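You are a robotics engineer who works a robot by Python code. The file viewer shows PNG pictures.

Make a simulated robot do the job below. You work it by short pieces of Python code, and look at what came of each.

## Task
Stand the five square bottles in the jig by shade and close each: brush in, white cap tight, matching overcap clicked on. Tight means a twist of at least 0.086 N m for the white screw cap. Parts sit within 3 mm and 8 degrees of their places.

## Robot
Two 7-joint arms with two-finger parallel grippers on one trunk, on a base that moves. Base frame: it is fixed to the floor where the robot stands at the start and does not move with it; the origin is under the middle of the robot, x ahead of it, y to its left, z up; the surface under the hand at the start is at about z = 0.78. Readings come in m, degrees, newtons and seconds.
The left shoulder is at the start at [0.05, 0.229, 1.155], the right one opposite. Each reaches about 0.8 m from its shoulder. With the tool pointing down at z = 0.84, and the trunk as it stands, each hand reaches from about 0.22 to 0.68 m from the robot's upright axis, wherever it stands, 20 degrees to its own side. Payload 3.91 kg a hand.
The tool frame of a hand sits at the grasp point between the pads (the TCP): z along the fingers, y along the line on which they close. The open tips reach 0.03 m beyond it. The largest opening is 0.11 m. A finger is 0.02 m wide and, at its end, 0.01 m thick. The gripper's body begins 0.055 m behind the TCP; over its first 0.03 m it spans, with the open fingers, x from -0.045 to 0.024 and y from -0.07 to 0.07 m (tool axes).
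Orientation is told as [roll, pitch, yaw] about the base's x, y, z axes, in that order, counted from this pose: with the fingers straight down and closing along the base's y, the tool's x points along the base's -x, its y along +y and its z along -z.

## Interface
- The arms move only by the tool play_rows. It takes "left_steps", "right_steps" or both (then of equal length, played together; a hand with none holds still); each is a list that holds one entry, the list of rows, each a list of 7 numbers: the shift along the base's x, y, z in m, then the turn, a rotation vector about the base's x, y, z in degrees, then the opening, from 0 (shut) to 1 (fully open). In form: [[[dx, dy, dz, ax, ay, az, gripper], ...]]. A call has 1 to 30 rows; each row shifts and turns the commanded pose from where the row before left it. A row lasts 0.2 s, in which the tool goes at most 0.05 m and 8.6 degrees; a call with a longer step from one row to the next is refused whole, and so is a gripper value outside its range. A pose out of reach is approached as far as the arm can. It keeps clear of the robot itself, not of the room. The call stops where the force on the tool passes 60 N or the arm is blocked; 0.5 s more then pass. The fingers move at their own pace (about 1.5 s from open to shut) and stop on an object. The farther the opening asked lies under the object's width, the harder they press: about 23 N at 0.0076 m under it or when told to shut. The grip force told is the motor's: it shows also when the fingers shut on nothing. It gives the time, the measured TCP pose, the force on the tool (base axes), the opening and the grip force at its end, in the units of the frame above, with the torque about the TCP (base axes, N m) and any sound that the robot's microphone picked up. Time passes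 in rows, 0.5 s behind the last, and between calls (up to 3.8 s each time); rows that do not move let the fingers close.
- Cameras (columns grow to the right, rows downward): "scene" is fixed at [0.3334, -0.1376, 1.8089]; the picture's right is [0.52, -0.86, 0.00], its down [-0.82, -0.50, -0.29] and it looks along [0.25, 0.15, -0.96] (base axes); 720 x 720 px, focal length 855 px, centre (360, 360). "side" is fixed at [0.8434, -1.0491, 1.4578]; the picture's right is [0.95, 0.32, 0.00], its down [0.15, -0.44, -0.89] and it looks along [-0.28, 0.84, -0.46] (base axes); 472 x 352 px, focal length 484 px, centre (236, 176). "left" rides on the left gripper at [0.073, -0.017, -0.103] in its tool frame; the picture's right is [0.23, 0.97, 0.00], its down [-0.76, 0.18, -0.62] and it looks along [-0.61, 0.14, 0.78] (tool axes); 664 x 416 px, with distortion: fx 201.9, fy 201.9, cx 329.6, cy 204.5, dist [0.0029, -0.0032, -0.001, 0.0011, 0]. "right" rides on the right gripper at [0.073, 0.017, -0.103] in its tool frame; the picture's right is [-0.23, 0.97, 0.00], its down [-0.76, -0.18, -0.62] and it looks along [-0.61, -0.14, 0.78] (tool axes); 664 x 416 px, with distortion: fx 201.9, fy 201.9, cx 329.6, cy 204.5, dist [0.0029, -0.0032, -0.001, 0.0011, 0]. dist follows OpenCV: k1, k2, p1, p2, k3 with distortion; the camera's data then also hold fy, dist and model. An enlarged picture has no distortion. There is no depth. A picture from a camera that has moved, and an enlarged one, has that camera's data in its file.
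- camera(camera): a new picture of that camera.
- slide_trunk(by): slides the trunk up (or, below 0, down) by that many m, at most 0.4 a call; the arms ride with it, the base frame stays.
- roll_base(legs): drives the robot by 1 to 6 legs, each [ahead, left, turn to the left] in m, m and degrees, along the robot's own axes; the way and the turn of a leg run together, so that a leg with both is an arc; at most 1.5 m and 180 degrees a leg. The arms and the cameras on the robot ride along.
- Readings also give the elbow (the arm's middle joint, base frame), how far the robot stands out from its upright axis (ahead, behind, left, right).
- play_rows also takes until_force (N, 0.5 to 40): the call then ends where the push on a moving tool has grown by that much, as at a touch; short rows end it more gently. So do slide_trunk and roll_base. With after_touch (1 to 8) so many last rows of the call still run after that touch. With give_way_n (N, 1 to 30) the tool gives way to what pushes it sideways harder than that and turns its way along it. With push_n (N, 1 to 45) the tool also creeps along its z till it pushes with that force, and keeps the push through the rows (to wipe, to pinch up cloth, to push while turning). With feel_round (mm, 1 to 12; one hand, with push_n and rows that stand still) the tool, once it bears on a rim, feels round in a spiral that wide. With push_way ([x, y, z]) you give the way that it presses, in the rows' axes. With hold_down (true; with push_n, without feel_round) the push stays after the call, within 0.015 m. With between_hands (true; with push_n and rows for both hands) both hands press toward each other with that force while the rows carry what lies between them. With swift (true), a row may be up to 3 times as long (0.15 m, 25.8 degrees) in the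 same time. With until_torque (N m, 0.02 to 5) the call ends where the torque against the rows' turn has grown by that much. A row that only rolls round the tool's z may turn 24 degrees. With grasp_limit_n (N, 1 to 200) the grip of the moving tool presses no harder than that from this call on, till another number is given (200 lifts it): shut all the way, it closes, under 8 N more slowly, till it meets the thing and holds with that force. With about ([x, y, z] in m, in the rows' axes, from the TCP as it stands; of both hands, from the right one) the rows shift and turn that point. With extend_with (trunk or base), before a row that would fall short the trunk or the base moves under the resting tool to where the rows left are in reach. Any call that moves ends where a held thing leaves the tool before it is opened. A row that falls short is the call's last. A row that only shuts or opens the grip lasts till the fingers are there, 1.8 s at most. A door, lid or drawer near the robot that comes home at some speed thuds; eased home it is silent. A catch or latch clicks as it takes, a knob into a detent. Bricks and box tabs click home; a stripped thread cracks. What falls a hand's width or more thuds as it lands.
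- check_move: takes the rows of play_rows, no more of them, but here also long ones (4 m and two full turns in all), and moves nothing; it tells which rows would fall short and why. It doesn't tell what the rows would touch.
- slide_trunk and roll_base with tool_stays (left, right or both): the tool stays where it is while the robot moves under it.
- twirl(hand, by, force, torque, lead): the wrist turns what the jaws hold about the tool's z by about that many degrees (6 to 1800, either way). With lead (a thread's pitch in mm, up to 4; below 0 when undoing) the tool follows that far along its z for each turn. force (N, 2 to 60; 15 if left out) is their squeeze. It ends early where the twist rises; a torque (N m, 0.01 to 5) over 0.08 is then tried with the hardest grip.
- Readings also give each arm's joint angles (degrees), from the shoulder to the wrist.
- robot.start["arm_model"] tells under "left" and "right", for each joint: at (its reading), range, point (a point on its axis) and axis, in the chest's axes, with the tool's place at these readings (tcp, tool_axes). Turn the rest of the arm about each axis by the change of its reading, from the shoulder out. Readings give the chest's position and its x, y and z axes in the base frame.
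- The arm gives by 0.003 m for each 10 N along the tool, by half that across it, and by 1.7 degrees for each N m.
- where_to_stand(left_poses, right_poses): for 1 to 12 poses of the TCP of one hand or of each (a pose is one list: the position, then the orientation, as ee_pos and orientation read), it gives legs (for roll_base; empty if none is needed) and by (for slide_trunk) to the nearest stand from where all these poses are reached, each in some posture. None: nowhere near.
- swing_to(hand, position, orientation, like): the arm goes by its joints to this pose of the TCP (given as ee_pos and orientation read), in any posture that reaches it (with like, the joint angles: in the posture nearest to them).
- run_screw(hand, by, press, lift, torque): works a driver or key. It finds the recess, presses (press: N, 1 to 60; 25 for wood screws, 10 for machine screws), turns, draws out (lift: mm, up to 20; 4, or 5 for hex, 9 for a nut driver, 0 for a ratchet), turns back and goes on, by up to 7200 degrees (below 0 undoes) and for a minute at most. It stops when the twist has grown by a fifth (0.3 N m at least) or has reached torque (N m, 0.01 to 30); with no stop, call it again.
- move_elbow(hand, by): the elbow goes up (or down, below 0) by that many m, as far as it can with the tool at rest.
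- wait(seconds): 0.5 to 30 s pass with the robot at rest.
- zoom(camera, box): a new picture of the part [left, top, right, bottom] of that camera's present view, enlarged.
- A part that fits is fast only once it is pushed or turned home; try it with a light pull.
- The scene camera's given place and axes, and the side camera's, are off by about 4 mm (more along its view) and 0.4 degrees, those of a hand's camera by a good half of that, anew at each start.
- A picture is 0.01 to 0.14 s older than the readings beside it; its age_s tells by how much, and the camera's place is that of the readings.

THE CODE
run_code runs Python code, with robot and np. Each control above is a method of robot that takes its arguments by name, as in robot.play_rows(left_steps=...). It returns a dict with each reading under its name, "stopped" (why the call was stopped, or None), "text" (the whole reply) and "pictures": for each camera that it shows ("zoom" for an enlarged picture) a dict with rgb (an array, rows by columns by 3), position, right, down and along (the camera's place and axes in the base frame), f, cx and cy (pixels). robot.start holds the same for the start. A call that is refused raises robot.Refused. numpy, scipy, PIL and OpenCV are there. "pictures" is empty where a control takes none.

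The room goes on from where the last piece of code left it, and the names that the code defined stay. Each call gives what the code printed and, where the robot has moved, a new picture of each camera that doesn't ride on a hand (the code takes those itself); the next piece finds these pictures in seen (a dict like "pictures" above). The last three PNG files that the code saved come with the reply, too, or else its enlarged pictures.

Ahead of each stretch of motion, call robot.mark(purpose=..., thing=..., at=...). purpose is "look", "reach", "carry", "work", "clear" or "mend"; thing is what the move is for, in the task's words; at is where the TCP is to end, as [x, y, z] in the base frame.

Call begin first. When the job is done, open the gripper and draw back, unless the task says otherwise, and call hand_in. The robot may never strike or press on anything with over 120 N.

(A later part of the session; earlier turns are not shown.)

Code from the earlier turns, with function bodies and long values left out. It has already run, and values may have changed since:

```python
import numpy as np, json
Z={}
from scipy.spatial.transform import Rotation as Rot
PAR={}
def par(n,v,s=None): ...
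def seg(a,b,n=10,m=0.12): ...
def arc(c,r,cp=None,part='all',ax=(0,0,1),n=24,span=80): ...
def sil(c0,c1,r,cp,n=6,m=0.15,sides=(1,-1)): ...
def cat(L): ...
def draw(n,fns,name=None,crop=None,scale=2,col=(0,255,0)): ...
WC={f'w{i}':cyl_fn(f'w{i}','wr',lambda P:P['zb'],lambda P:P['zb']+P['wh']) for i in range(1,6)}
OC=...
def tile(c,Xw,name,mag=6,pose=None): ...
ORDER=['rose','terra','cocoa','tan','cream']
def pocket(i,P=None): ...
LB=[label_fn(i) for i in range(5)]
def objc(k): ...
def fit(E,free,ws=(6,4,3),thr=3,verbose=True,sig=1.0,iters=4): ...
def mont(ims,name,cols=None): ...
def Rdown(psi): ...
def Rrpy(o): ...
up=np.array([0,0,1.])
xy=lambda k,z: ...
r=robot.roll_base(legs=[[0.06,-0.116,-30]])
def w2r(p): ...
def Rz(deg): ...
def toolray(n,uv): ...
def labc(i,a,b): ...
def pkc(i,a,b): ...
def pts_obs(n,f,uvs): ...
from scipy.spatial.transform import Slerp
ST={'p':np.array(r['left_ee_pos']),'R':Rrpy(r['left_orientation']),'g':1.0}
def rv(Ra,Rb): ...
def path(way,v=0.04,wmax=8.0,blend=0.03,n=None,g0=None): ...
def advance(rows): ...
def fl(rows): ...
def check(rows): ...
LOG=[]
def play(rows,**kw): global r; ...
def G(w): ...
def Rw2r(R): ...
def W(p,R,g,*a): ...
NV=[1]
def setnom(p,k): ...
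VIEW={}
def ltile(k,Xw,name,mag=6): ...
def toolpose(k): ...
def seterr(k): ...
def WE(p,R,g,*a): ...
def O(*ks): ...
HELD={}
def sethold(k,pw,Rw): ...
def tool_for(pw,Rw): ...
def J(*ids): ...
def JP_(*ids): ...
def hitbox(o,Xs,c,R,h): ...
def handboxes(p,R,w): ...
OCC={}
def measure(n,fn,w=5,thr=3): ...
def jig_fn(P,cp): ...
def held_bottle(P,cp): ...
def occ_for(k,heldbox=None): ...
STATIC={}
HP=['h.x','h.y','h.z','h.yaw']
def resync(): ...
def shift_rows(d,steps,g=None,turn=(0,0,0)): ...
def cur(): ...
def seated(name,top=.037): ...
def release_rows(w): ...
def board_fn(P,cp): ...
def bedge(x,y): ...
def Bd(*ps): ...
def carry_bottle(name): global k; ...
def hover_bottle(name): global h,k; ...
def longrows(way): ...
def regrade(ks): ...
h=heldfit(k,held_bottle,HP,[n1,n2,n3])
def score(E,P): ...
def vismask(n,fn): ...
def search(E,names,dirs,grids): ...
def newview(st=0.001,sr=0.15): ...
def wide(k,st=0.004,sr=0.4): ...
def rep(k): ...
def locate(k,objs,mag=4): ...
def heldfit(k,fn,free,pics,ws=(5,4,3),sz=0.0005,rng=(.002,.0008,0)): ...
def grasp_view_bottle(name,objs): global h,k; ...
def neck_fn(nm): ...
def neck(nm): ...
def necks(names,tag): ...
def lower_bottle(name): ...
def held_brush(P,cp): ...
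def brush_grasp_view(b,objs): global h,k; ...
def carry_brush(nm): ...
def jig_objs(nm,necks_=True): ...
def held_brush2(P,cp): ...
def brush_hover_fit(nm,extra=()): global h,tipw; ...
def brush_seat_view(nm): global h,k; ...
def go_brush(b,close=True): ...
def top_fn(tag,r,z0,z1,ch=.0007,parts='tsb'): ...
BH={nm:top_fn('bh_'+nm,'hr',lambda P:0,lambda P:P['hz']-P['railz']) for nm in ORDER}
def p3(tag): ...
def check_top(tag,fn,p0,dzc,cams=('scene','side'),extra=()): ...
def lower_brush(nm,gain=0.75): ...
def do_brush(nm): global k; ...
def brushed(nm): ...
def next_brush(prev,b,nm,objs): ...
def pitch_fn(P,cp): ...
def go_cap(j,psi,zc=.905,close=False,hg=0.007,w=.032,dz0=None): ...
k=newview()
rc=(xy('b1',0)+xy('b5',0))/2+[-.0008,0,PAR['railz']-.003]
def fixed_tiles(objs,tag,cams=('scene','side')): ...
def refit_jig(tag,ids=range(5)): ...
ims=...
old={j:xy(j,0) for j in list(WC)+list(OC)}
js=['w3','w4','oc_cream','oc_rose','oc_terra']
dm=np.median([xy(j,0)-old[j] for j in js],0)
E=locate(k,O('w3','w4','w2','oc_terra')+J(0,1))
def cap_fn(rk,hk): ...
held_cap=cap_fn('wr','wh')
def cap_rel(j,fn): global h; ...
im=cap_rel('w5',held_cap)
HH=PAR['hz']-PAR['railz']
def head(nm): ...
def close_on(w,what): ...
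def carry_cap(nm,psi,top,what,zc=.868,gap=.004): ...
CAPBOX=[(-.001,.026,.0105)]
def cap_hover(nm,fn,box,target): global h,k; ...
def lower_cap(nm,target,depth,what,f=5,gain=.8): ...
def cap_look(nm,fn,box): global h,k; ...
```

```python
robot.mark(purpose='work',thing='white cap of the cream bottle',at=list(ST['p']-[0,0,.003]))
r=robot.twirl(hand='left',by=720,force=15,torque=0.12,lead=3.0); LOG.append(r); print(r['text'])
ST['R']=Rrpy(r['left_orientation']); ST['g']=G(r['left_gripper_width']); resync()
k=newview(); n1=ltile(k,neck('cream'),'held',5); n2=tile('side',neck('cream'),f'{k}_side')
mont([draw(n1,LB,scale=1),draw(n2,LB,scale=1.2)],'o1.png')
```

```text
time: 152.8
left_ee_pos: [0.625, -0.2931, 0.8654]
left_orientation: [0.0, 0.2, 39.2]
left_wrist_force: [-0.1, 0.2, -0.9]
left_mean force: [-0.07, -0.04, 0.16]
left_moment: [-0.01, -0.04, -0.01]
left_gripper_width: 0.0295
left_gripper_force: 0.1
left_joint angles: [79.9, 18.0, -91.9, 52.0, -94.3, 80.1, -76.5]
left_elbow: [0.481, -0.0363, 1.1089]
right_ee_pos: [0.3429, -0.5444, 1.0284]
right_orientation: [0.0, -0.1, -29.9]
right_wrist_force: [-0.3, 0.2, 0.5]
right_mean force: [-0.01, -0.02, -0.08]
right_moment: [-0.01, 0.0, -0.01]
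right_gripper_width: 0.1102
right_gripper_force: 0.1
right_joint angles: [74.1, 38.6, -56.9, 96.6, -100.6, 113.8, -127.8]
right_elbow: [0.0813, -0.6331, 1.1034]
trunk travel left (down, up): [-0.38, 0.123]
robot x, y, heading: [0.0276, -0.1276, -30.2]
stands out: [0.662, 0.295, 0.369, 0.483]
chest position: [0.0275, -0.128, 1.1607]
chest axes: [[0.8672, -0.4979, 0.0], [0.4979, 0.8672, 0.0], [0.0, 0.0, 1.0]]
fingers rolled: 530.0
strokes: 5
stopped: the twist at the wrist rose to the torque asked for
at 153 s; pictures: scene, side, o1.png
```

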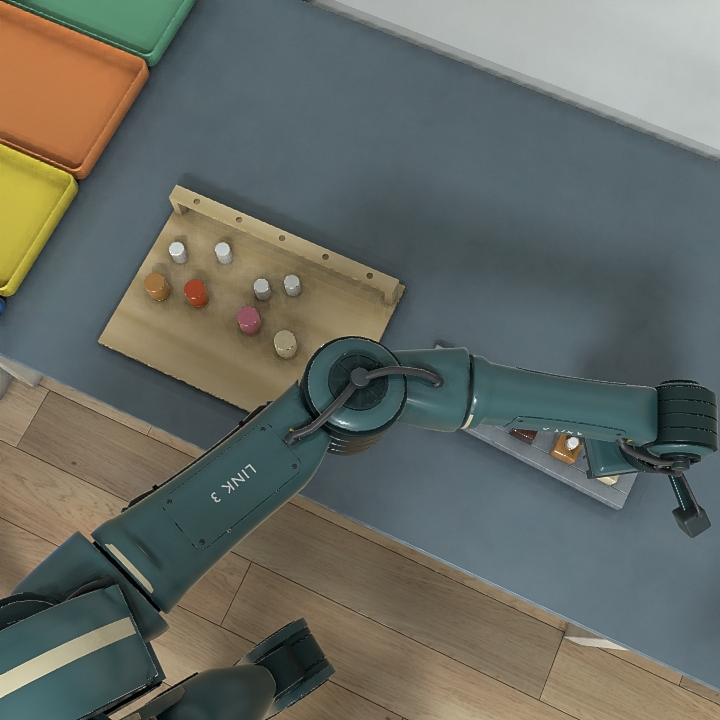

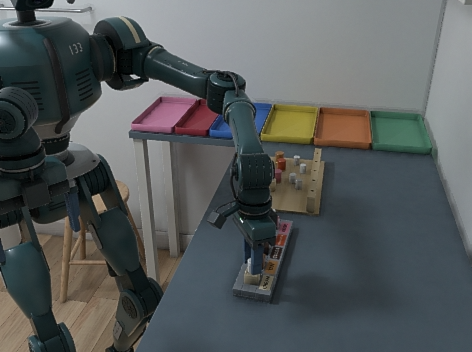

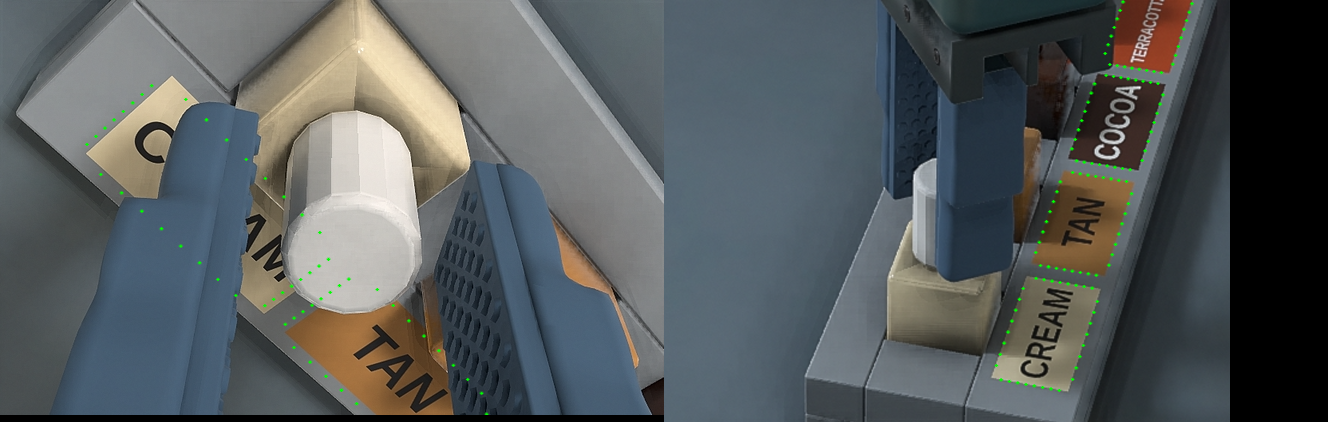

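```python
def refit_board(js,tag):
    old={j:xy(j,0) for j in js}; E=fixed_tiles(O(*js),tag,cams=('scene',)); fit(E,[j+a for j in js for a in('.x','.y')],ws=(6,4,3),verbose=False)
    print({j:np.round((xy(j,0)-old[j])[:2]*1000,1).tolist() for j in js})
refit_board(['w1','w2','w3','w4','oc_cream','oc_rose','oc_terra','oc_tan'],'R2')
def capped(nm): STATIC[nm+'n']=(neck(nm)+[0,0,.001],Rz(PAR['jyaw']),np.array([.0105,.0105,.0145]),'bottle_'+nm)
CP={nm:top_fn('cp_'+nm,'wr',lambda P:0,lambda P:P['wh']) for nm in ORDER}
def sync_to_view():
    p,R=toolpose(k); ST['p']=w2r(p)
occ_for(k); locate(k,J(3,4)+[('jig',jig_fn,pocket(4)+[-.02,0,0])]); ST['p']=(ST['p']+w2r(toolpose(k)[0]))/2
capped('cream')
robot.mark(purpose='clear',thing='white cap of the cream bottle',at=list(ST['p']+[0,0,.04]))
gp=go_cap('w4',165)
ims=check_top('cp_cream',CP['cream'],p3('bh_cream')*[1,1,0]+[0,0,neck('cream')[2]-.011],.012)
k=newview(); occ_for(k); locate(k,O('w3','w2','w1','oc_terra','oc_tan','oc_rose','w4'))
im=cap_rel('w4',held_cap); mont(ims+[im],'o1.png')
```

```text
{'w1': [0.2, -0.0], 'w2': [0.1, 0.1], 'w3': [0.2, 0.2], 'w4': [0.1, 0.3], 'oc_cream': [0.0, -0.0], 'oc_rose': [0.4, 0.5], 'oc_terra': [-0.0, -0.0], 'oc_tan': [0.2, 0.2]}
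n 44 median|r| 0.56
p30 tool [ 0.6249 -0.2931  0.8646] [-0.06  0.2  39.04] true-cmd [ 1.1 -0.7 -0.5] true-read [ 1.1 -0.7 -0.5] deg [-0.05 -0.04 -0.16]
t 157.6 stop None pos [0.6326, 0.1477, 0.8281] [0.0, 0.0, 164.9] read-cmd [1.8 0.6 2.2] [-0.   0.  -0.1] F [0.9, -0.1, -0.3] M [0.0, 0.0, 0.03] w 0.0326 0.1 q [67.6, 81.6, -90.6, 83.9, -90.9, 67.0, 17.2]
["left joints allow a turn about the tool's z of: [190.0, -150.0]"]
cp_cream offset mm [ 0.46 -0.04 -1.02]
n 53 median|r| 0.49
p31 tool [0.631  0.1476 0.8284] [  0.01  -0.03 164.98] true-cmd [0.8 0.4 1.3] true-read [-0.2 -0.1 -1.1] deg [ 0.    0.03 -0.02]
n 36 median|r| 0.53
held [0.6302 0.1472 0.7901] moved vs. grasp [-0.01 -0.    0.  ] dyaw 0.0
held in tool [-0.66  0.61 38.26]
at 158 s; pictures: scene, side, o1.png
```

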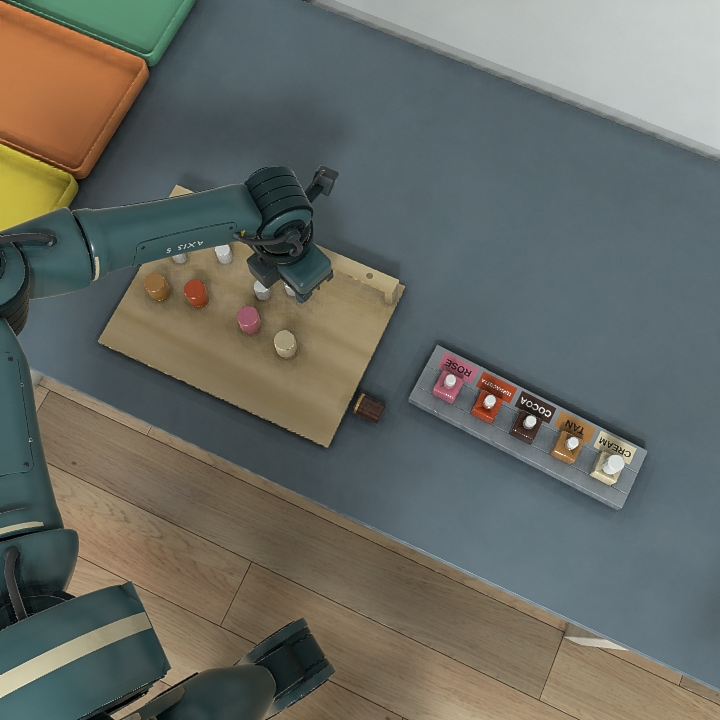

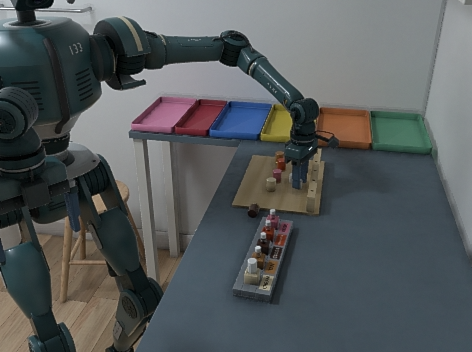

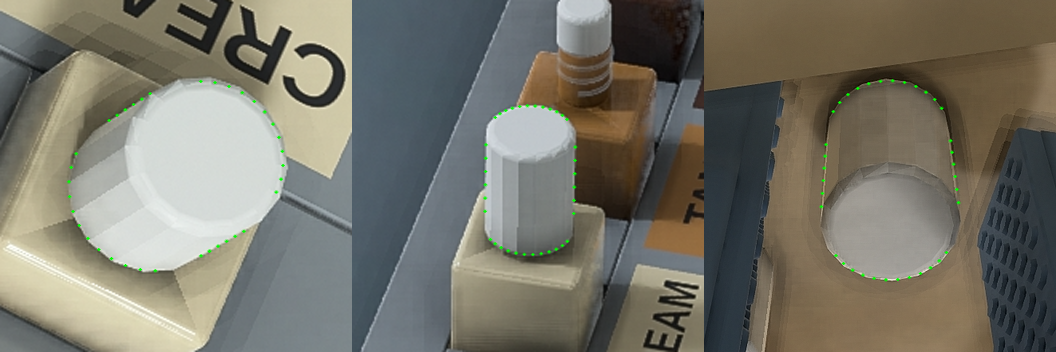

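```python
def centre_and_close(j,fn,w,what,box,objs):
    global k
    p,R=toolpose(k); d=R@(HELD['p']*[1,1,0]); rows=[]
    if abs(HELD['p'][0])>0.0004 or abs(HELD['p'][1])>0.001: rows=[list(d)+[0,0,0,ST['g']-G(.005)]]
    robot.mark(purpose='reach',thing=what,at=list(ST['p']+(d if rows else 0))); play(rows+[[0]*6+[G(w)]])
    k=newview(); HELD['p']=HELD['p']*[0,0,1]; occ_for(k,box); locate(k,objs)
    n1=ltile(k,objc(j),'held',5); p,R=toolpose(k); HELD['R']=R.T; HELD['p']=R.T@(xy(j,PAR['zb'])-p)*[1,0,1]; par('h.a',0,.01); par('h.b',0,.01)
    h=heldfit(k,fn,HP[:2],[n1],rng=(.0012,0,0)); sethold(k,h,HELD['Rw']); HELD['p'][1]=0; HELD['R']=Rdown(0).T
    return draw(n1,[fn],scale=1)[30:382,150:502]
ST['p']=ST['p']+[.0004,.0002,.0006]
im=centre_and_close('w4',held_cap,.009,'white cap',CAPBOX,O('w3','w2','w1','oc_terra','oc_tan','oc_rose'))
carry_cap('tan',165,head('tan'),'white cap for the tan bottle',gap=.0045)
mont([im]+cap_hover('tan',held_cap,CAPBOX,head('tan')),'o1.png')
```

```text
t 158.7 stop None pos [0.6318, 0.1468, 0.8267] [0.0, 0.0, 164.8] read-cmd [ 1.4 -0.   0.2] [-0.   0.  -0.2] F [-0.1, -0.4, 0.0] M [-0.01, 0.0, 0.01] w 0.0182 21.5 q [67.5, 81.6, -90.6, 84.1, -91.0, 66.8, 17.4]
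["left joints allow a turn about the tool's z of: [190.0, -150.0]"]
n 16 median|r| 0.41
p32 tool [0.6304 0.1469 0.8274] [  0.02  -0.01 165.01] true-cmd [ 0.6 -0.1 -0.3] true-read [-0.1 -0.4  0.1] deg [-0.02  0.01  0.01]
n 14 median|r| 0.75
held [0.6303 0.1469 0.7901] moved vs. grasp [ 0.19 -0.02  0.  ] dyaw 0.0
held in tool [-0.1  -0.03 37.33]
t 162.2 stop None pos [0.6227, -0.2439, 0.8896] [0.0, 0.1, 164.9] read-cmd [-0.  -1.5 -0.2] [-0.  -0.1 -0.1] F [0.6, -0.6, 0.3] M [-0.04, -0.01, -0.01] w 0.0182 21.8 q [81.5, 29.4, -90.1, 67.2, -95.2, 83.2, 52.9]
["left joints allow a turn about the tool's z of: [220.0, -120.0]"]
n 144 median|r| 0.04
p33 tool [ 0.6215 -0.244   0.8894] [  0.04   0.03 164.88] true-cmd [-0.7 -1.7 -1.6] true-read [ 0.2 -0.8 -0.8] deg [-0.04 -0.02 -0.12]
n 15 median|r| 0.24
held [ 0.6218 -0.2438  0.8522] moved vs. grasp [0.34 0.19 0.16] dyaw 0.0
cap-target [-0.37 -1.58  3.06] lean [-0.8  0. ]
at 162 s; pictures: scene, side, o1.png
```

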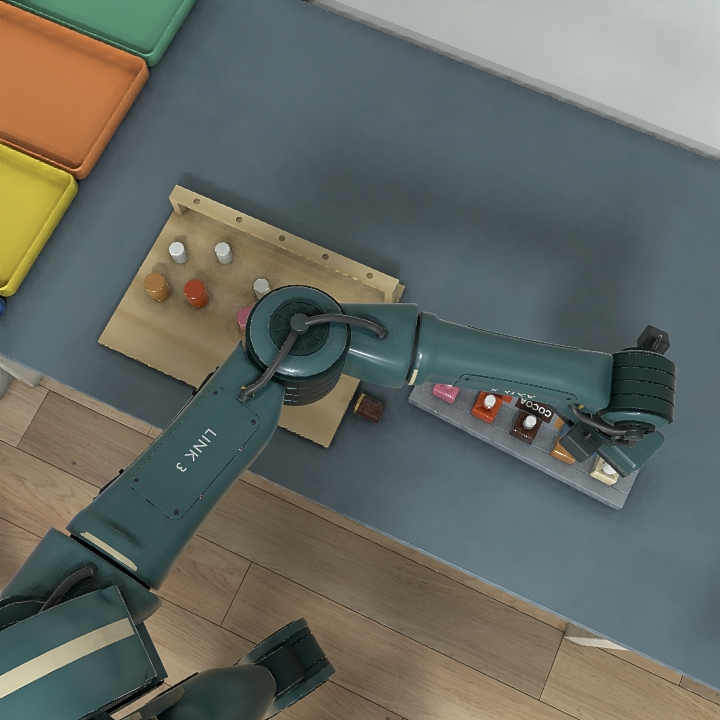

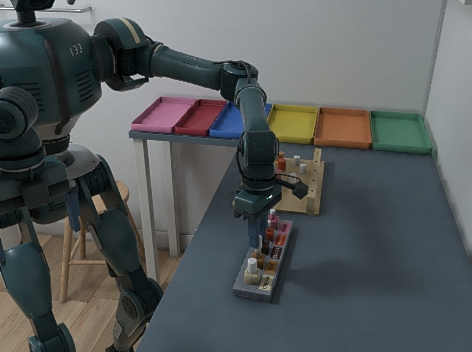

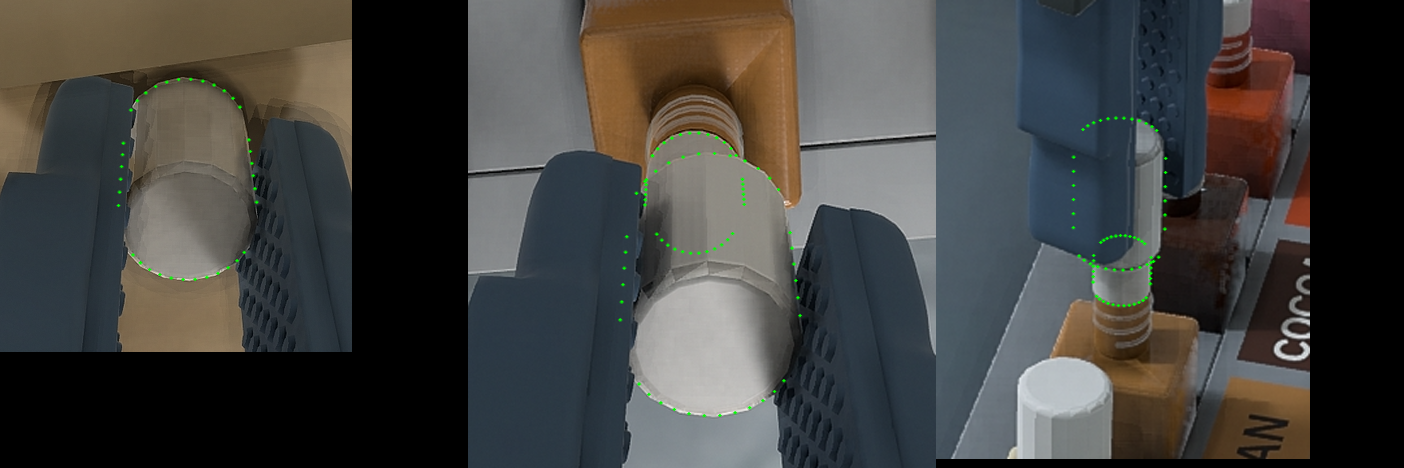

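```python
def screw(nm,tq=0.125):
    global r,k
    robot.mark(purpose='work',thing='white cap of the '+nm+' bottle',at=list(ST['p']-[0,0,.004]))
    r=robot.twirl(hand='left',by=720,force=15,torque=tq,lead=3.0); LOG.append(r)
    print([l for l in r['text'].split('\n') if not l.startswith(('right_','trunk','robot x','stands out','chest','left_elbow'))])
    ST['R']=Rrpy(r['left_orientation']); ST['g']=G(r['left_gripper_width']); resync(); capped(nm)
def set_and_screw(nm):
    global k
    zb_=lower_cap(nm,head(nm),0.022,'white cap onto the '+nm+' bottle')
    ims=cap_look(nm,held_cap,CAPBOX); dz=h[2]-neck(nm)[2]
    if -0.0105<dz<-0.006 and r['stopped']:
        screw(nm); k=newview(); occ_for(k); i=ORDER.index(nm); ids=[j for j in range(i-2,i+3) if 0<=j<5]
        locate(k,J(*ids)+[('jig',jig_fn,pocket(i)+[-.02,0,0])]); ST['p']=(ST['p']+w2r(toolpose(k)[0]))/2
        n2=tile('side',neck(nm),'sv'); ims.append(draw(n2,LB,scale=1.7,crop=(130,40,350,310)))
    mont(ims,'o1.png')
set_and_screw('tan')
```

```text
t 164.8 stop stopped in row 10 (left hand): the force on the tool changed by as much as was asked; the commanded pose now lies on the row's line, as far along as the tool got pos [0.6235, -0.2425, 0.8679] [0.0, 0.0, 164.8] read-cmd [ 0.3 -1.4  5.4] [-0.   0.  -0.2] F [-0.7, 0.0, 1.1] M [0.03, 0.01, 0.01] w 0.0182 22.0 q [79.7, 28.9, -90.6, 65.7, -96.0, 81.2, 52.0]
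["left joints allow a turn about the tool's z of: [220.0, -120.0]", "stopped in row 10 (left hand): the force on the tool changed by as much as was asked; the commanded pose now lies on the row's line, as far along as the tool got"]
bottom over neck top, mm -8.2
n 143 median|r| 0.02
p34 tool [ 0.6229 -0.2426  0.869 ] [  0.01   0.04 164.84] true-cmd [ 0.8 -0.2 -0.3] true-read [ 0.8 -0.2 -0.3] deg [-0.02 -0.04 -0.16]
n 15 median|r| 0.2
held [ 0.6232 -0.2424  0.8318] moved vs. grasp [0.29 0.16 0.14] dyaw 0.0
cap-neck [ 1.04 -0.16 -7.87]
['time: 205.3', 'left_ee_pos: [0.6226, -0.2412, 0.8659]', 'left_orientation: [-0.1, 0.1, 128.3]', 'left_wrist_force: [0.0, -0.1, -0.3]', 'left_mean force: [-0.06, -0.12, 0.13]', 'left_moment: [-0.01, 0.03, 0.01]', 'left_gripper_width: 0.0293', 'left_gripper_force: 0.1', 'left_joint angles: [75.7, 29.0, -84.0, 66.1, -101.1, 84.0, 15.1]', 'fingers rolled: 570.0', 'strokes: 6', 'stopped: the twist at the wrist rose to the torque asked for']
n 112 median|r| 0.05
p35 tool [ 0.6223 -0.2415  0.8659] [ -0.03   0.12 128.16] true-cmd [ 0.7 -0.6 -0.6] true-read [ 0.7 -0.6 -0.6] deg [-0.06  0.04 -0.15]
at 205 s; pictures: scene, side, o1.png
```

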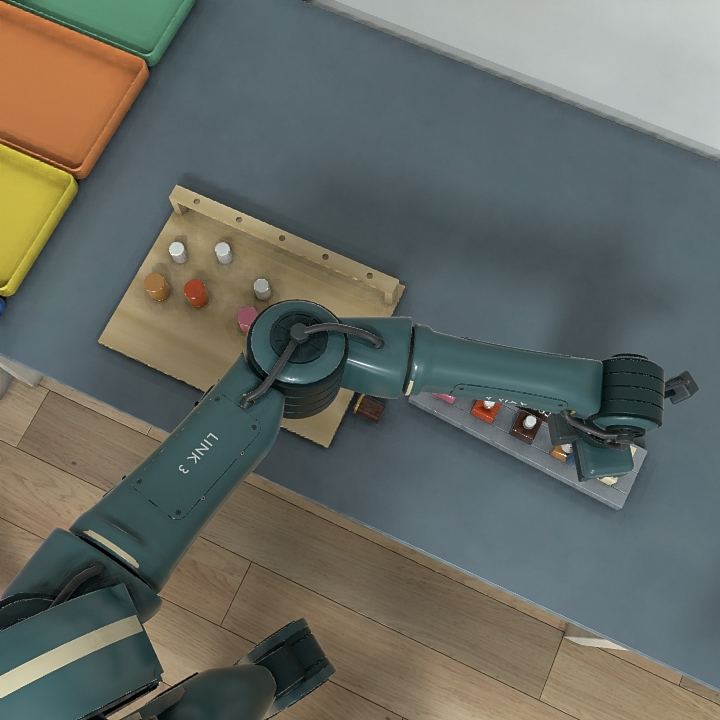

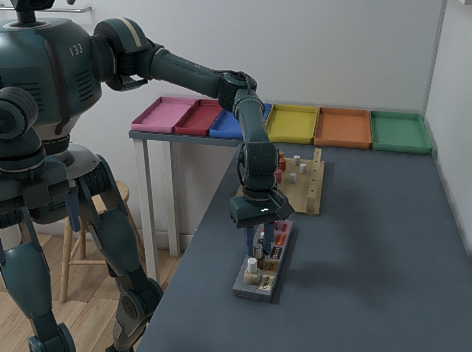

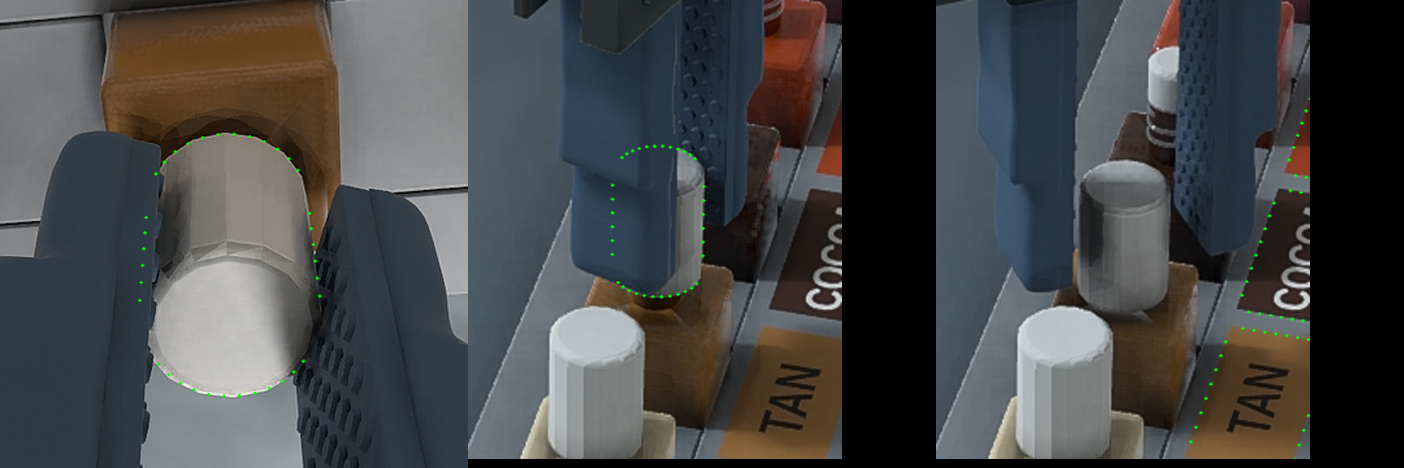

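```python
def next_cap(prev,j,nm,objs,psi=165):
    global k
    robot.mark(purpose='clear',thing='white cap of the '+prev+' bottle',at=list(ST['p']+[0,0,.04]))
    go_cap(j,psi)
    ims=check_top('cp_'+prev,CP[prev],p3('bh_'+prev)*[1,1,0]+[0,0,neck(prev)[2]-.012],.012)
    check_top('bh_'+nm,BH[nm],p3('bh_'+nm),0)
    k=newview(); occ_for(k); locate(k,objs+O(j)); im0=cap_rel(j,held_cap)
    if abs(HELD['p'][0])>.003 or abs(HELD['p'][1])>.003: mont(ims+[im0],'o1.png'); print('doubt'); return
    im=centre_and_close(j,held_cap,.009,'white cap',CAPBOX,objs); mont(ims+[im],'o0.png')
    if not 0.017<r['left_gripper_width']<0.0195: print('doubt'); return
    carry_cap(nm,psi,head(nm),'white cap for the '+nm+' bottle',gap=.0045)
    mont(cap_hover(nm,held_cap,CAPBOX,head(nm)),'o1.png')
next_cap('tan','w3','cocoa',O('w2','w1','oc_terra','oc_tan','oc_rose','oc_cream'))
```

```text
t 208.7 stop None pos [0.607, 0.1767, 0.8251] [-0.1, 0.1, 164.6] read-cmd [ 0.6  0.2 -0.8] [ 0.1 -0.1 -0.4] F [-0.5, -1.1, -0.9] M [-0.02, -0.01, -0.01] w 0.0322 0.1 q [58.9, 87.8, -84.1, 88.9, -90.8, 64.8, 15.7]
["left joints allow a turn about the tool's z of: [180.0, -150.0]"]
cp_tan offset mm [0.47 0.28 0.09]
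bh_cocoa offset mm [-0.01 -0.   -0.  ]
n 91 median|r| 0.38
p36 tool [0.6049 0.1767 0.8257] [ -0.03  -0.06 164.7 ] true-cmd [-0.9  0.1 -1.4] true-read [-0.3 -0.6 -1.1] deg [ 0.04  0.05 -0.3 ]
n 36 median|r| 0.25
held [0.6058 0.1767 0.7901] moved vs. grasp [-0.01  0.05  0.  ] dyaw 0.0
held in tool [ 0.86 -0.16 35.62]
t 209.8 stop None pos [0.6081, 0.1771, 0.8252] [-0.1, 0.1, 164.6] read-cmd [ 0.9  0.7 -0.7] [ 0.1 -0.1 -0.4] F [-0.2, -0.5, 0.5] M [0.02, 0.01, 0.02] w 0.0183 22.5 q [59.0, 87.6, -84.0, 88.6, -90.8, 65.0, 15.6]
["left joints allow a turn about the tool's z of: [180.0, -150.0]"]
n 53 median|r| 0.48
p37 tool [0.6062 0.1765 0.8256] [ -0.04  -0.06 164.78] true-cmd [-0.4 -0.1 -1.5] true-read [-0.5 -0.2 -0.6] deg [ 0.06  0.04 -0.22]
n 15 median|r| 0.26
held [0.606  0.1768 0.7901] moved vs. grasp [0.17 0.2  0.  ] dyaw 0.0
held in tool [-0.3  -0.24 35.53]
t 213.3 stop None pos [0.62, -0.1892, 0.8888] [-0.1, 0.2, 164.6] read-cmd [0.2 0.4 0.8] [ 0.  -0.2 -0.4] F [-0.4, -0.2, -0.2] M [0.01, 0.03, 0.02] w 0.0182 22.6 q [76.2, 39.1, -81.9, 77.3, -100.4, 87.1, 52.2]
["left joints allow a turn about the tool's z of: [220.0, -120.0]"]
n 176 median|r| 0.03
p38 tool [ 0.6202 -0.1899  0.8897] [  0.     0.04 164.61] true-cmd [ 0.9 -0.4  0.5] true-read [ 0.6 -0.4 -0.7] deg [-0.02 -0.04 -0.39]
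n 15 median|r| 0.25
held [ 0.6201 -0.1896  0.8542] moved vs. grasp [0.13 0.22 0.04] dyaw 0.0
cap-target [ 1.02 -0.22  5.  ] lean [-0.2  0. ]
at 213 s; pictures: scene, side, o0.png, o1.png
```

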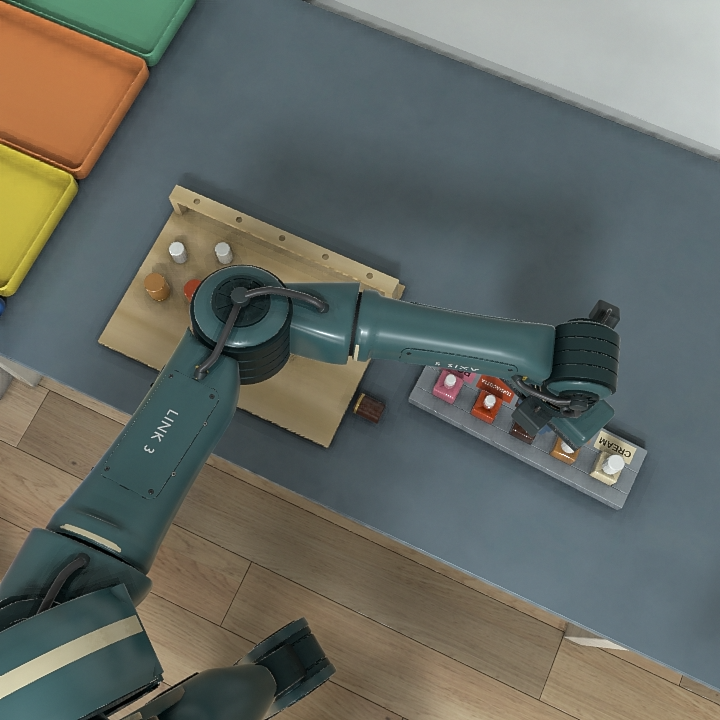

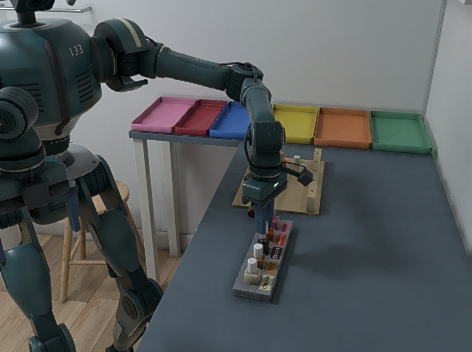

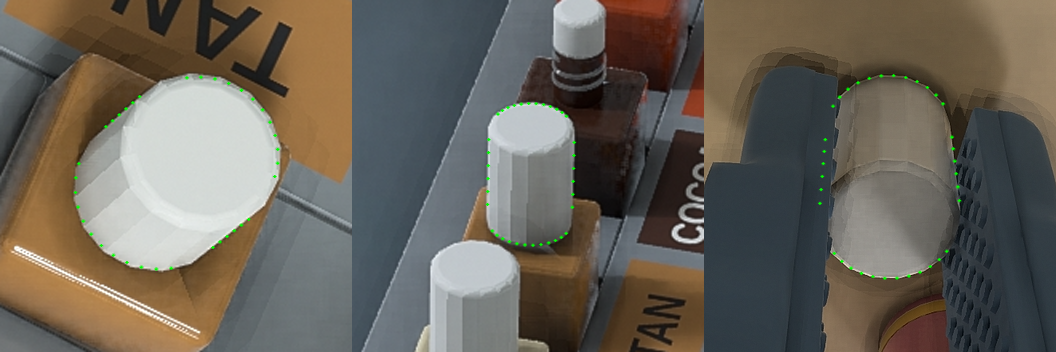

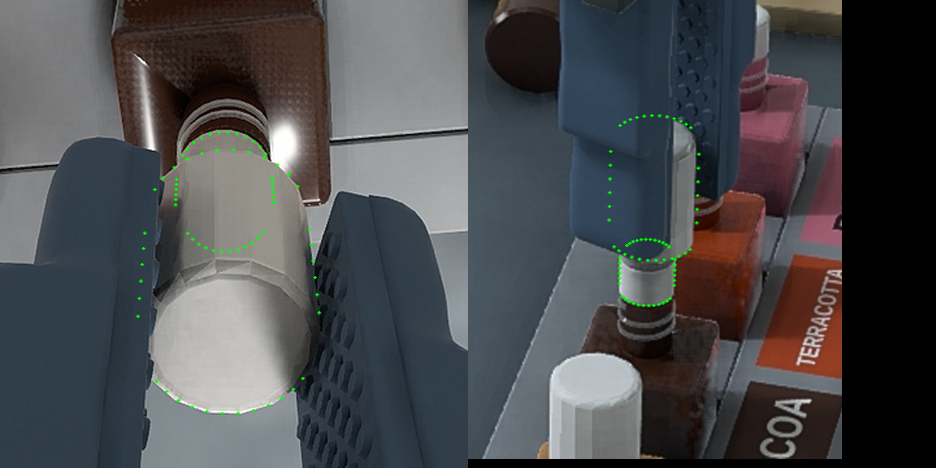

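```python
h=h+[-.0004,0,-.0003]
set_and_screw('cocoa')
```

```text
t 215.4 stop stopped in row 8 (left hand): the force on the tool changed by as much as was asked; the commanded pose now lies on the row's line, as far along as the tool got pos [0.6209, -0.1885, 0.8756] [-0.1, 0.1, 164.6] read-cmd [ 1.7  0.9 14.9] [ 0.1 -0.1 -0.4] F [0.2, -0.2, -0.2] M [-0.01, 0.02, -0.02] w 0.0182 22.3 q [74.9, 38.9, -82.2, 76.9, -101.1, 85.6, 52.1]
["left joints allow a turn about the tool's z of: [220.0, -120.0]", "stopped in row 8 (left hand): the force on the tool changed by as much as was asked; the commanded pose now lies on the row's line, as far along as the tool got"]
bottom over neck top, mm 0.4
n 175 median|r| 0.03
p39 tool [ 0.6191 -0.1899  0.8758] [  0.04   0.   164.6 ] true-cmd [-0.4 -1.  -0.6] true-read [-0.4 -1.  -0.6] deg [-0.04  0.01 -0.4 ]
n 13 median|r| 0.45
held [ 0.619  -0.1895  0.8403] moved vs. grasp [0.23 0.34 0.07] dyaw 0.0
cap-neck [ 0.   -0.14  0.72]
at 215 s; pictures: scene, side, o1.png
```

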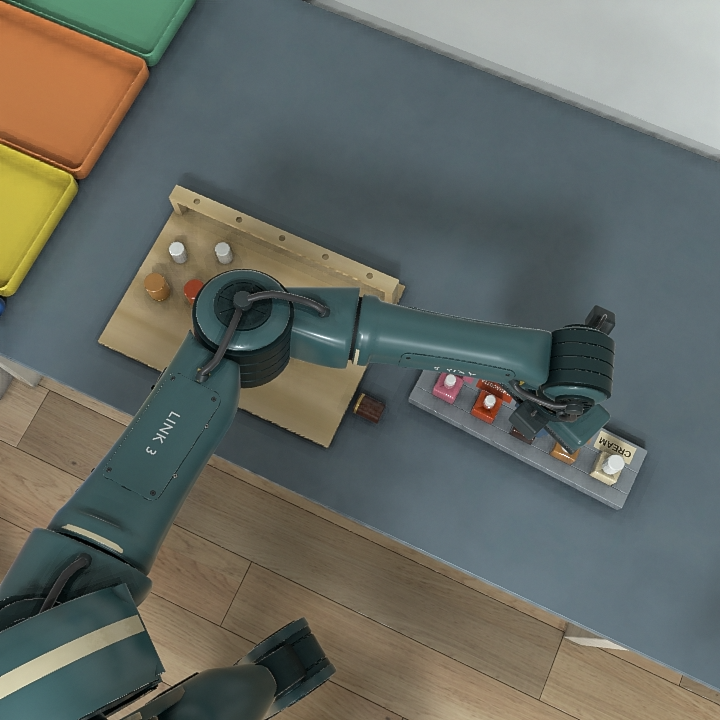

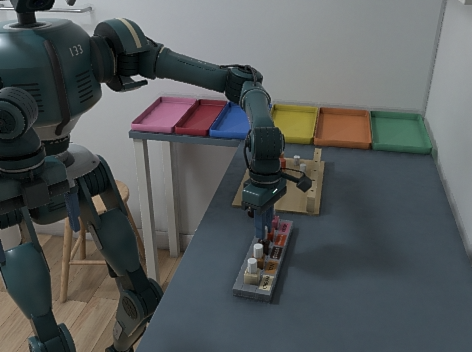

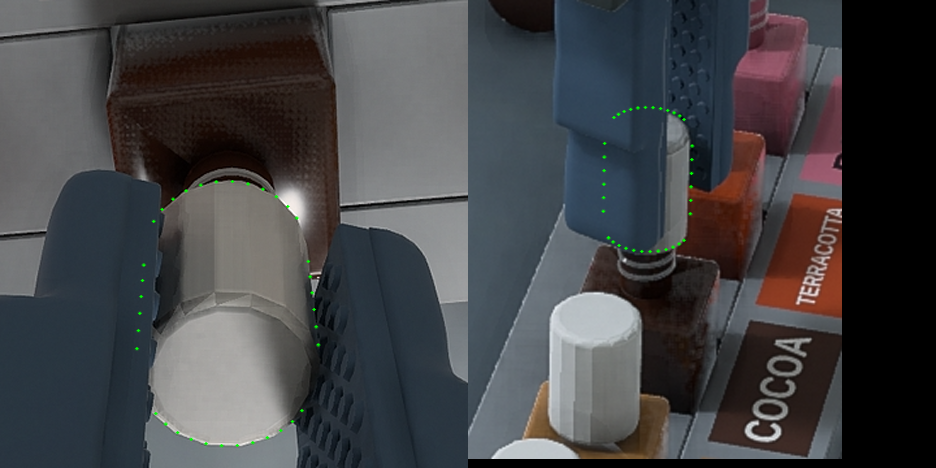

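```python
def seat_fn(nm):
    def fn(P,cp):
        c=np.array([P[f'n_{nm}.x'],P[f'n_{nm}.y'],P['jf']]); R=Rz(P['jyaw']+P[f'n_{nm}.yaw']); a=P['ba']/2; L=[]
        cs=[c+R@[a*i,a*j,0] for i,j in[(1,1),(-1,1),(-1,-1),(1,-1)]]; vis=[((cs[i]+cs[(i+1)%4])/2-c)@(cp-cs[i])>0 for i in range(4)]
        for i in range(4):
            A,B=cs[i],cs[(i+1)%4]
            if not vis[i]: L.append(seg(A+up*P['bh'],B+up*P['bh']))
            if vis[i]!=vis[i-1]:
                A2=c+(A-c)*0.97; L.append(seg(A2+up*.016,A2+up*.032,6))
        L.append(sil(c+up*.038,c+up*.041,P['nro'],cp,n=3))
        return cat(L)
    fn.own='bottle_'+nm; return fn
SE={nm:seat_fn(nm) for nm in ORDER}
for nm in ORDER: par(f'n_{nm}.yaw',0,2)
nm='cocoa'; n1=f'{k}_held'; n2=f'{k}_side'; n3=tile('scene',neck(nm),f'{k}_scene'); Z[n2]['occ']=OCC[k]; Z[n3]['occ']=OCC[k]
n0=neck(nm).copy()
for n in(n1,n2,n3): Z[n]['rgb']=np.clip(Z[n]['rgb']*1.5,0,255); Z[n].pop('sm',None)
fit([(n,SE[nm]) for n in(n1,n2,n3)],[f'n_{nm}.x',f'n_{nm}.y',f'n_{nm}.yaw'],ws=(4,3)); print('neck moved',(neck(nm)-n0)*1000)
fit([(n1,held_cap),(n2,held_cap)],HP[:3]+['h.a','h.b'],ws=(4,3)); h=p3('h'); print('cap-neck',(h-neck(nm))*1000,PAR['h.a'],PAR['h.b'])
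mont([draw(n1,[held_cap,SE[nm]],scale=1.6,crop=(200,10,480,380)),draw(n2,[held_cap,SE[nm]],scale=3,crop=(170,80,310,280)),draw(n3,[held_cap,SE[nm]],scale=2,crop=(220,220,500,500))],'o1.png')
```

```text
n 30 median|r| 0.5
neck moved [ 0.4102 -0.5088  0.    ]
n 18 median|r| 0.49
cap-neck [-1.0926  0.5505  0.6184] -0.0064396317370530014 -0.0009666752104309133
at 215 s; pictures: o1.png
```

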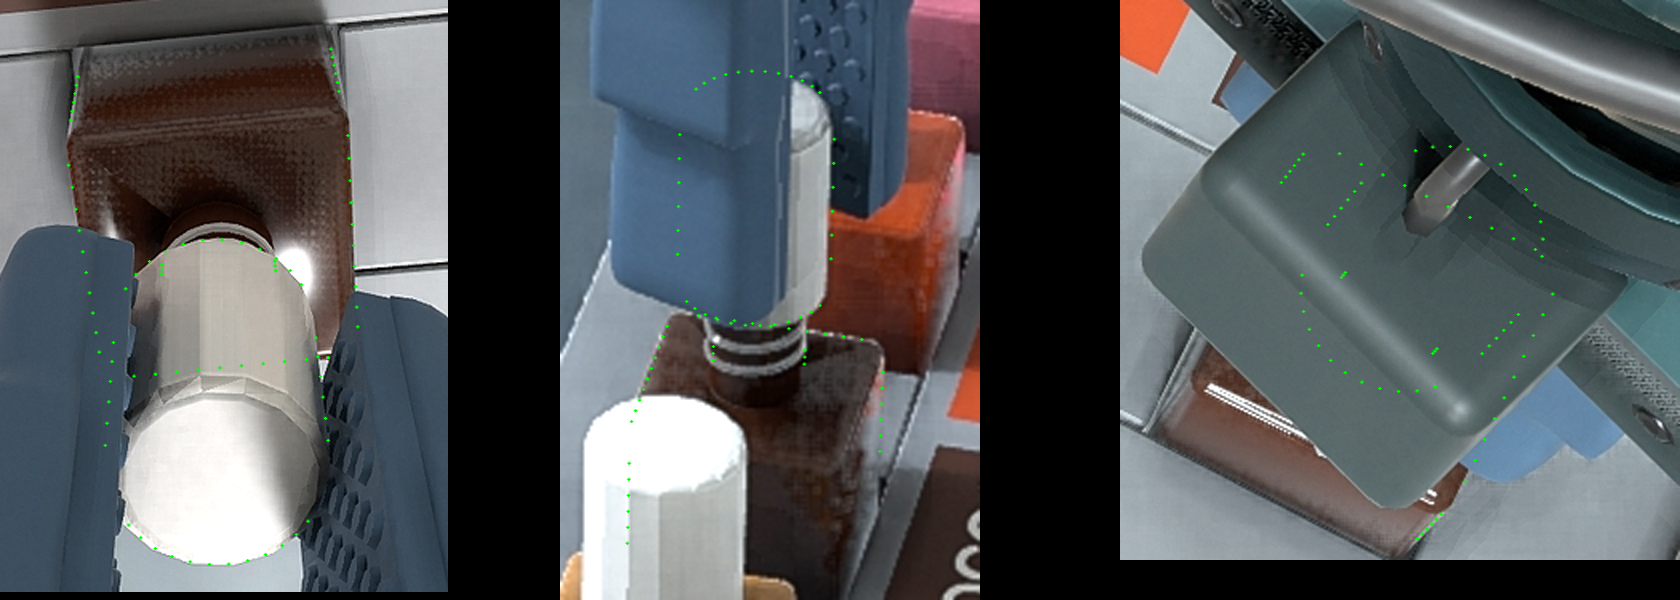

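```python
robot.mark(purpose='carry',thing='white cap onto the cocoa bottle',at=list(ST['p']+[.0007,-.0004,-.009]))
play(shift_rows([.0007,-.0004],[0,-.002,-.002,-.003,-.003,-.003]),until_force=5)
if r['stopped']: resync()
ims=cap_look('cocoa',held_cap,CAPBOX); mont(ims,'o1.png')
```

```text
t 217.2 stop stopped in row 6 (left hand): the force on the tool changed by as much as was asked; the commanded pose now lies on the row's line, as far along as the tool got pos [0.6204, -0.1904, 0.8673] [-0.1, 0.2, 164.6] read-cmd [-0.3 -1.   5.1] [ 0.  -0.2 -0.4] F [-0.1, -0.2, 1.5] M [-0.03, 0.0, 0.0] w 0.0183 22.7 q [74.2, 38.6, -82.4, 76.2, -101.5, 84.8, 51.8]
["left joints allow a turn about the tool's z of: [220.0, -120.0]", "stopped in row 6 (left hand): the force on the tool changed by as much as was asked; the commanded pose now lies on the row's line, as far along as the tool got"]
n 175 median|r| 0.02
p40 tool [ 0.6198 -0.1903  0.8681] [  0.03   0.03 164.61] true-cmd [ 0.3 -0.2 -0.4] true-read [ 0.3 -0.2 -0.4] deg [-0.03 -0.02 -0.39]
n 15 median|r| 0.25
held [ 0.6198 -0.19    0.8327] moved vs. grasp [0.26 0.25 0.08] dyaw 0.0
cap-neck [ 0.76 -0.57 -6.97]
at 217 s; pictures: scene, side, o1.png
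```

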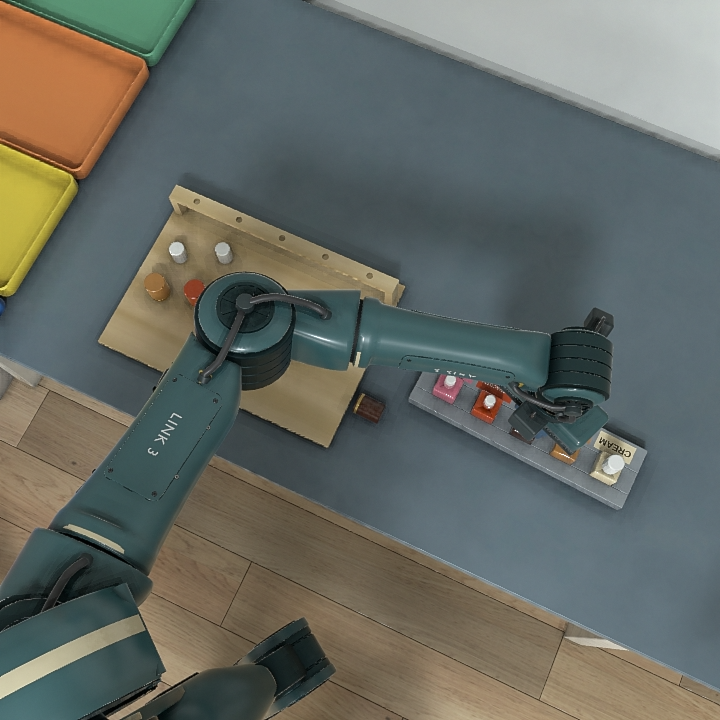

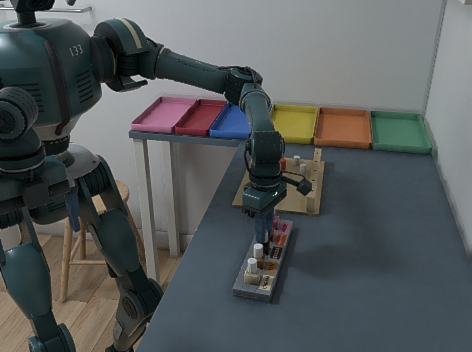

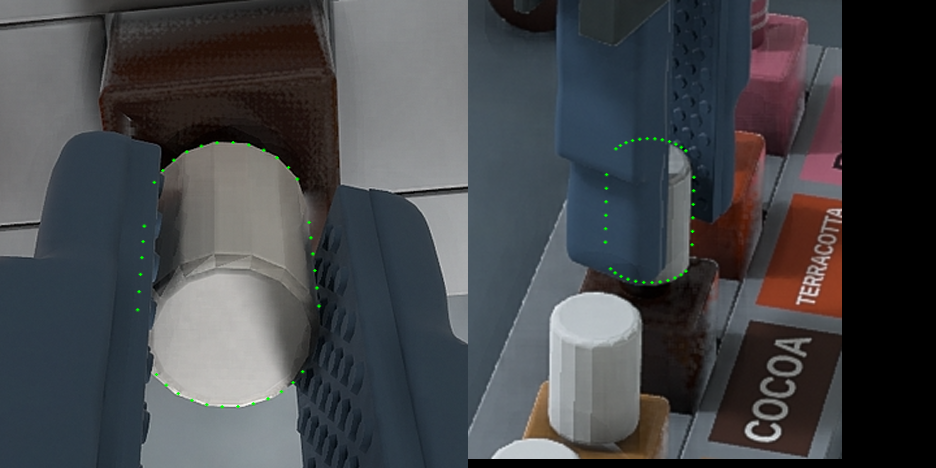

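```python
def after_screw(nm):
    global k
    k=newview(); occ_for(k); i=ORDER.index(nm); ids=[j for j in range(i-2,i+3) if 0<=j<5]
    locate(k,J(*ids)+[('jig',jig_fn,pocket(i)+[-.02,0,0])]); ST['p']=(ST['p']+w2r(toolpose(k)[0]))/2
screw('cocoa'); after_screw('cocoa')
def refit_seat(nm):
    n0=neck(nm).copy(); E=fixed_tiles([(nm,SE[nm],neck(nm)-up*.01)],f'S{NV[0]}')
    fit(E,[f'n_{nm}.x',f'n_{nm}.y',f'n_{nm}.yaw'],ws=(4,3),verbose=False); print(nm,'neck moved',np.round((neck(nm)-n0)*1000,2),'head-neck',np.round((p3('bh_'+nm)-neck(nm))*1000,2))
if 'rose to the torque' in r['text']:
    next_cap('cocoa','w2','terra',O('w1','oc_terra','oc_tan','oc_rose'),psi=175)
```

```text
['time: 250.6', 'left_ee_pos: [0.621, -0.1903, 0.8649]', 'left_orientation: [0.2, -0.2, 22.4]', 'left_wrist_force: [-0.9, -0.3, 0.2]', 'left_mean force: [0.2, -0.25, 0.09]', 'left_moment: [-0.02, 0.02, -0.02]', 'left_gripper_width: 0.0293', 'left_gripper_force: 0.0', 'left_joint angles: [74.3, 38.4, -83.1, 75.9, -101.4, 84.4, -90.4]', 'fingers rolled: 510.0', 'strokes: 5', 'stopped: the twist at the wrist rose to the torque asked for']
n 48 median|r| 0.03
p41 tool [ 0.6201 -0.1895  0.8655] [ 0.23 -0.21 22.42] true-cmd [-0.1  0.3  0.1] true-read [-0.1  0.3  0.1] deg [0.03 0.   0.01]
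t 256.1 stop None pos [0.6217, 0.2457, 0.8257] [0.1, 0.1, 175.1] read-cmd [-0.8  0.  -0.2] [-0.1 -0.1  0.1] F [0.3, -0.6, 0.9] M [0.0, -0.01, -0.01] w 0.0324 0.0 q [55.1, 89.5, -81.7, 77.6, -84.0, 63.8, 11.6]
["left joints allow a turn about the tool's z of: [180.0, -160.0]"]
cp_cocoa offset mm [ 0.71 -0.6   0.05]
bh_terra offset mm [-0.01 -0.   -0.  ]
n 34 median|r| 0.25
p42 tool [0.6207 0.2451 0.8261] [  0.03   0.02 175.03] true-cmd [-1.2 -0.7 -1. ] true-read [ 0.3 -1.3 -0.9] deg [-0.04 -0.01  0.03]
n 30 median|r| 0.24
held [0.6219 0.2458 0.7901] moved vs. grasp [-0.01 -0.03  0.  ] dyaw 0.0
held in tool [ 1.07 -0.8  36.  ]
t 256.8 stop None pos [0.6221, 0.2462, 0.8256] [0.1, 0.2, 175.1] read-cmd [-1.5 -0.2 -0.3] [-0.1 -0.2  0.1] F [-0.3, 0.4, 0.3] M [0.0, 0.02, 0.01] w 0.0181 23.0 q [55.1, 89.4, -81.6, 77.3, -84.0, 63.9, 11.4]
["left joints allow a turn about the tool's z of: [180.0, -160.0]"]
n 12 median|r| 0.59
p43 tool [0.6202 0.2461 0.8273] [  0.02  -0.01 175.02] true-cmd [-2.9 -0.4  0.2] true-read [-0.5 -0.8  0.2] deg [-0.02  0.02  0.02]
n 9 median|r| 0.49
held [0.6203 0.2459 0.7901] moved vs. grasp [-1.57 -0.04  0.  ] dyaw 0.0
held in tool [ 0.2   0.17 37.18]
t 260.3 stop None pos [0.6177, -0.1382, 0.8903] [0.1, 0.2, 175.1] read-cmd [ 1.1 -0.1  0.6] [-0.1 -0.2  0.1] F [0.9, 0.8, 0.0] M [0.0, 0.02, -0.01] w 0.0181 23.6 q [72.7, 48.2, -78.0, 85.8, -101.4, 87.9, 61.5]
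["left joints allow a turn about the tool's z of: [230.0, -110.0]"]
n 145 median|r| 0.02
p44 tool [ 0.6156 -0.1388  0.8901] [  0.12   0.06 175.01] true-cmd [-0.4 -0.7 -0.8] true-read [ 0.6 -1.1 -1.1] deg [-0.13 -0.05  0.01]
n 16 median|r| 0.54
held [ 0.6164 -0.1387  0.8531] moved vs. grasp [0.55 0.17 0.24] dyaw 0.0
cap-target [ 0.19 -0.66  3.95] lean [-1.2 -0. ]
at 260 s; pictures: scene, side, o0.png, o1.png
```

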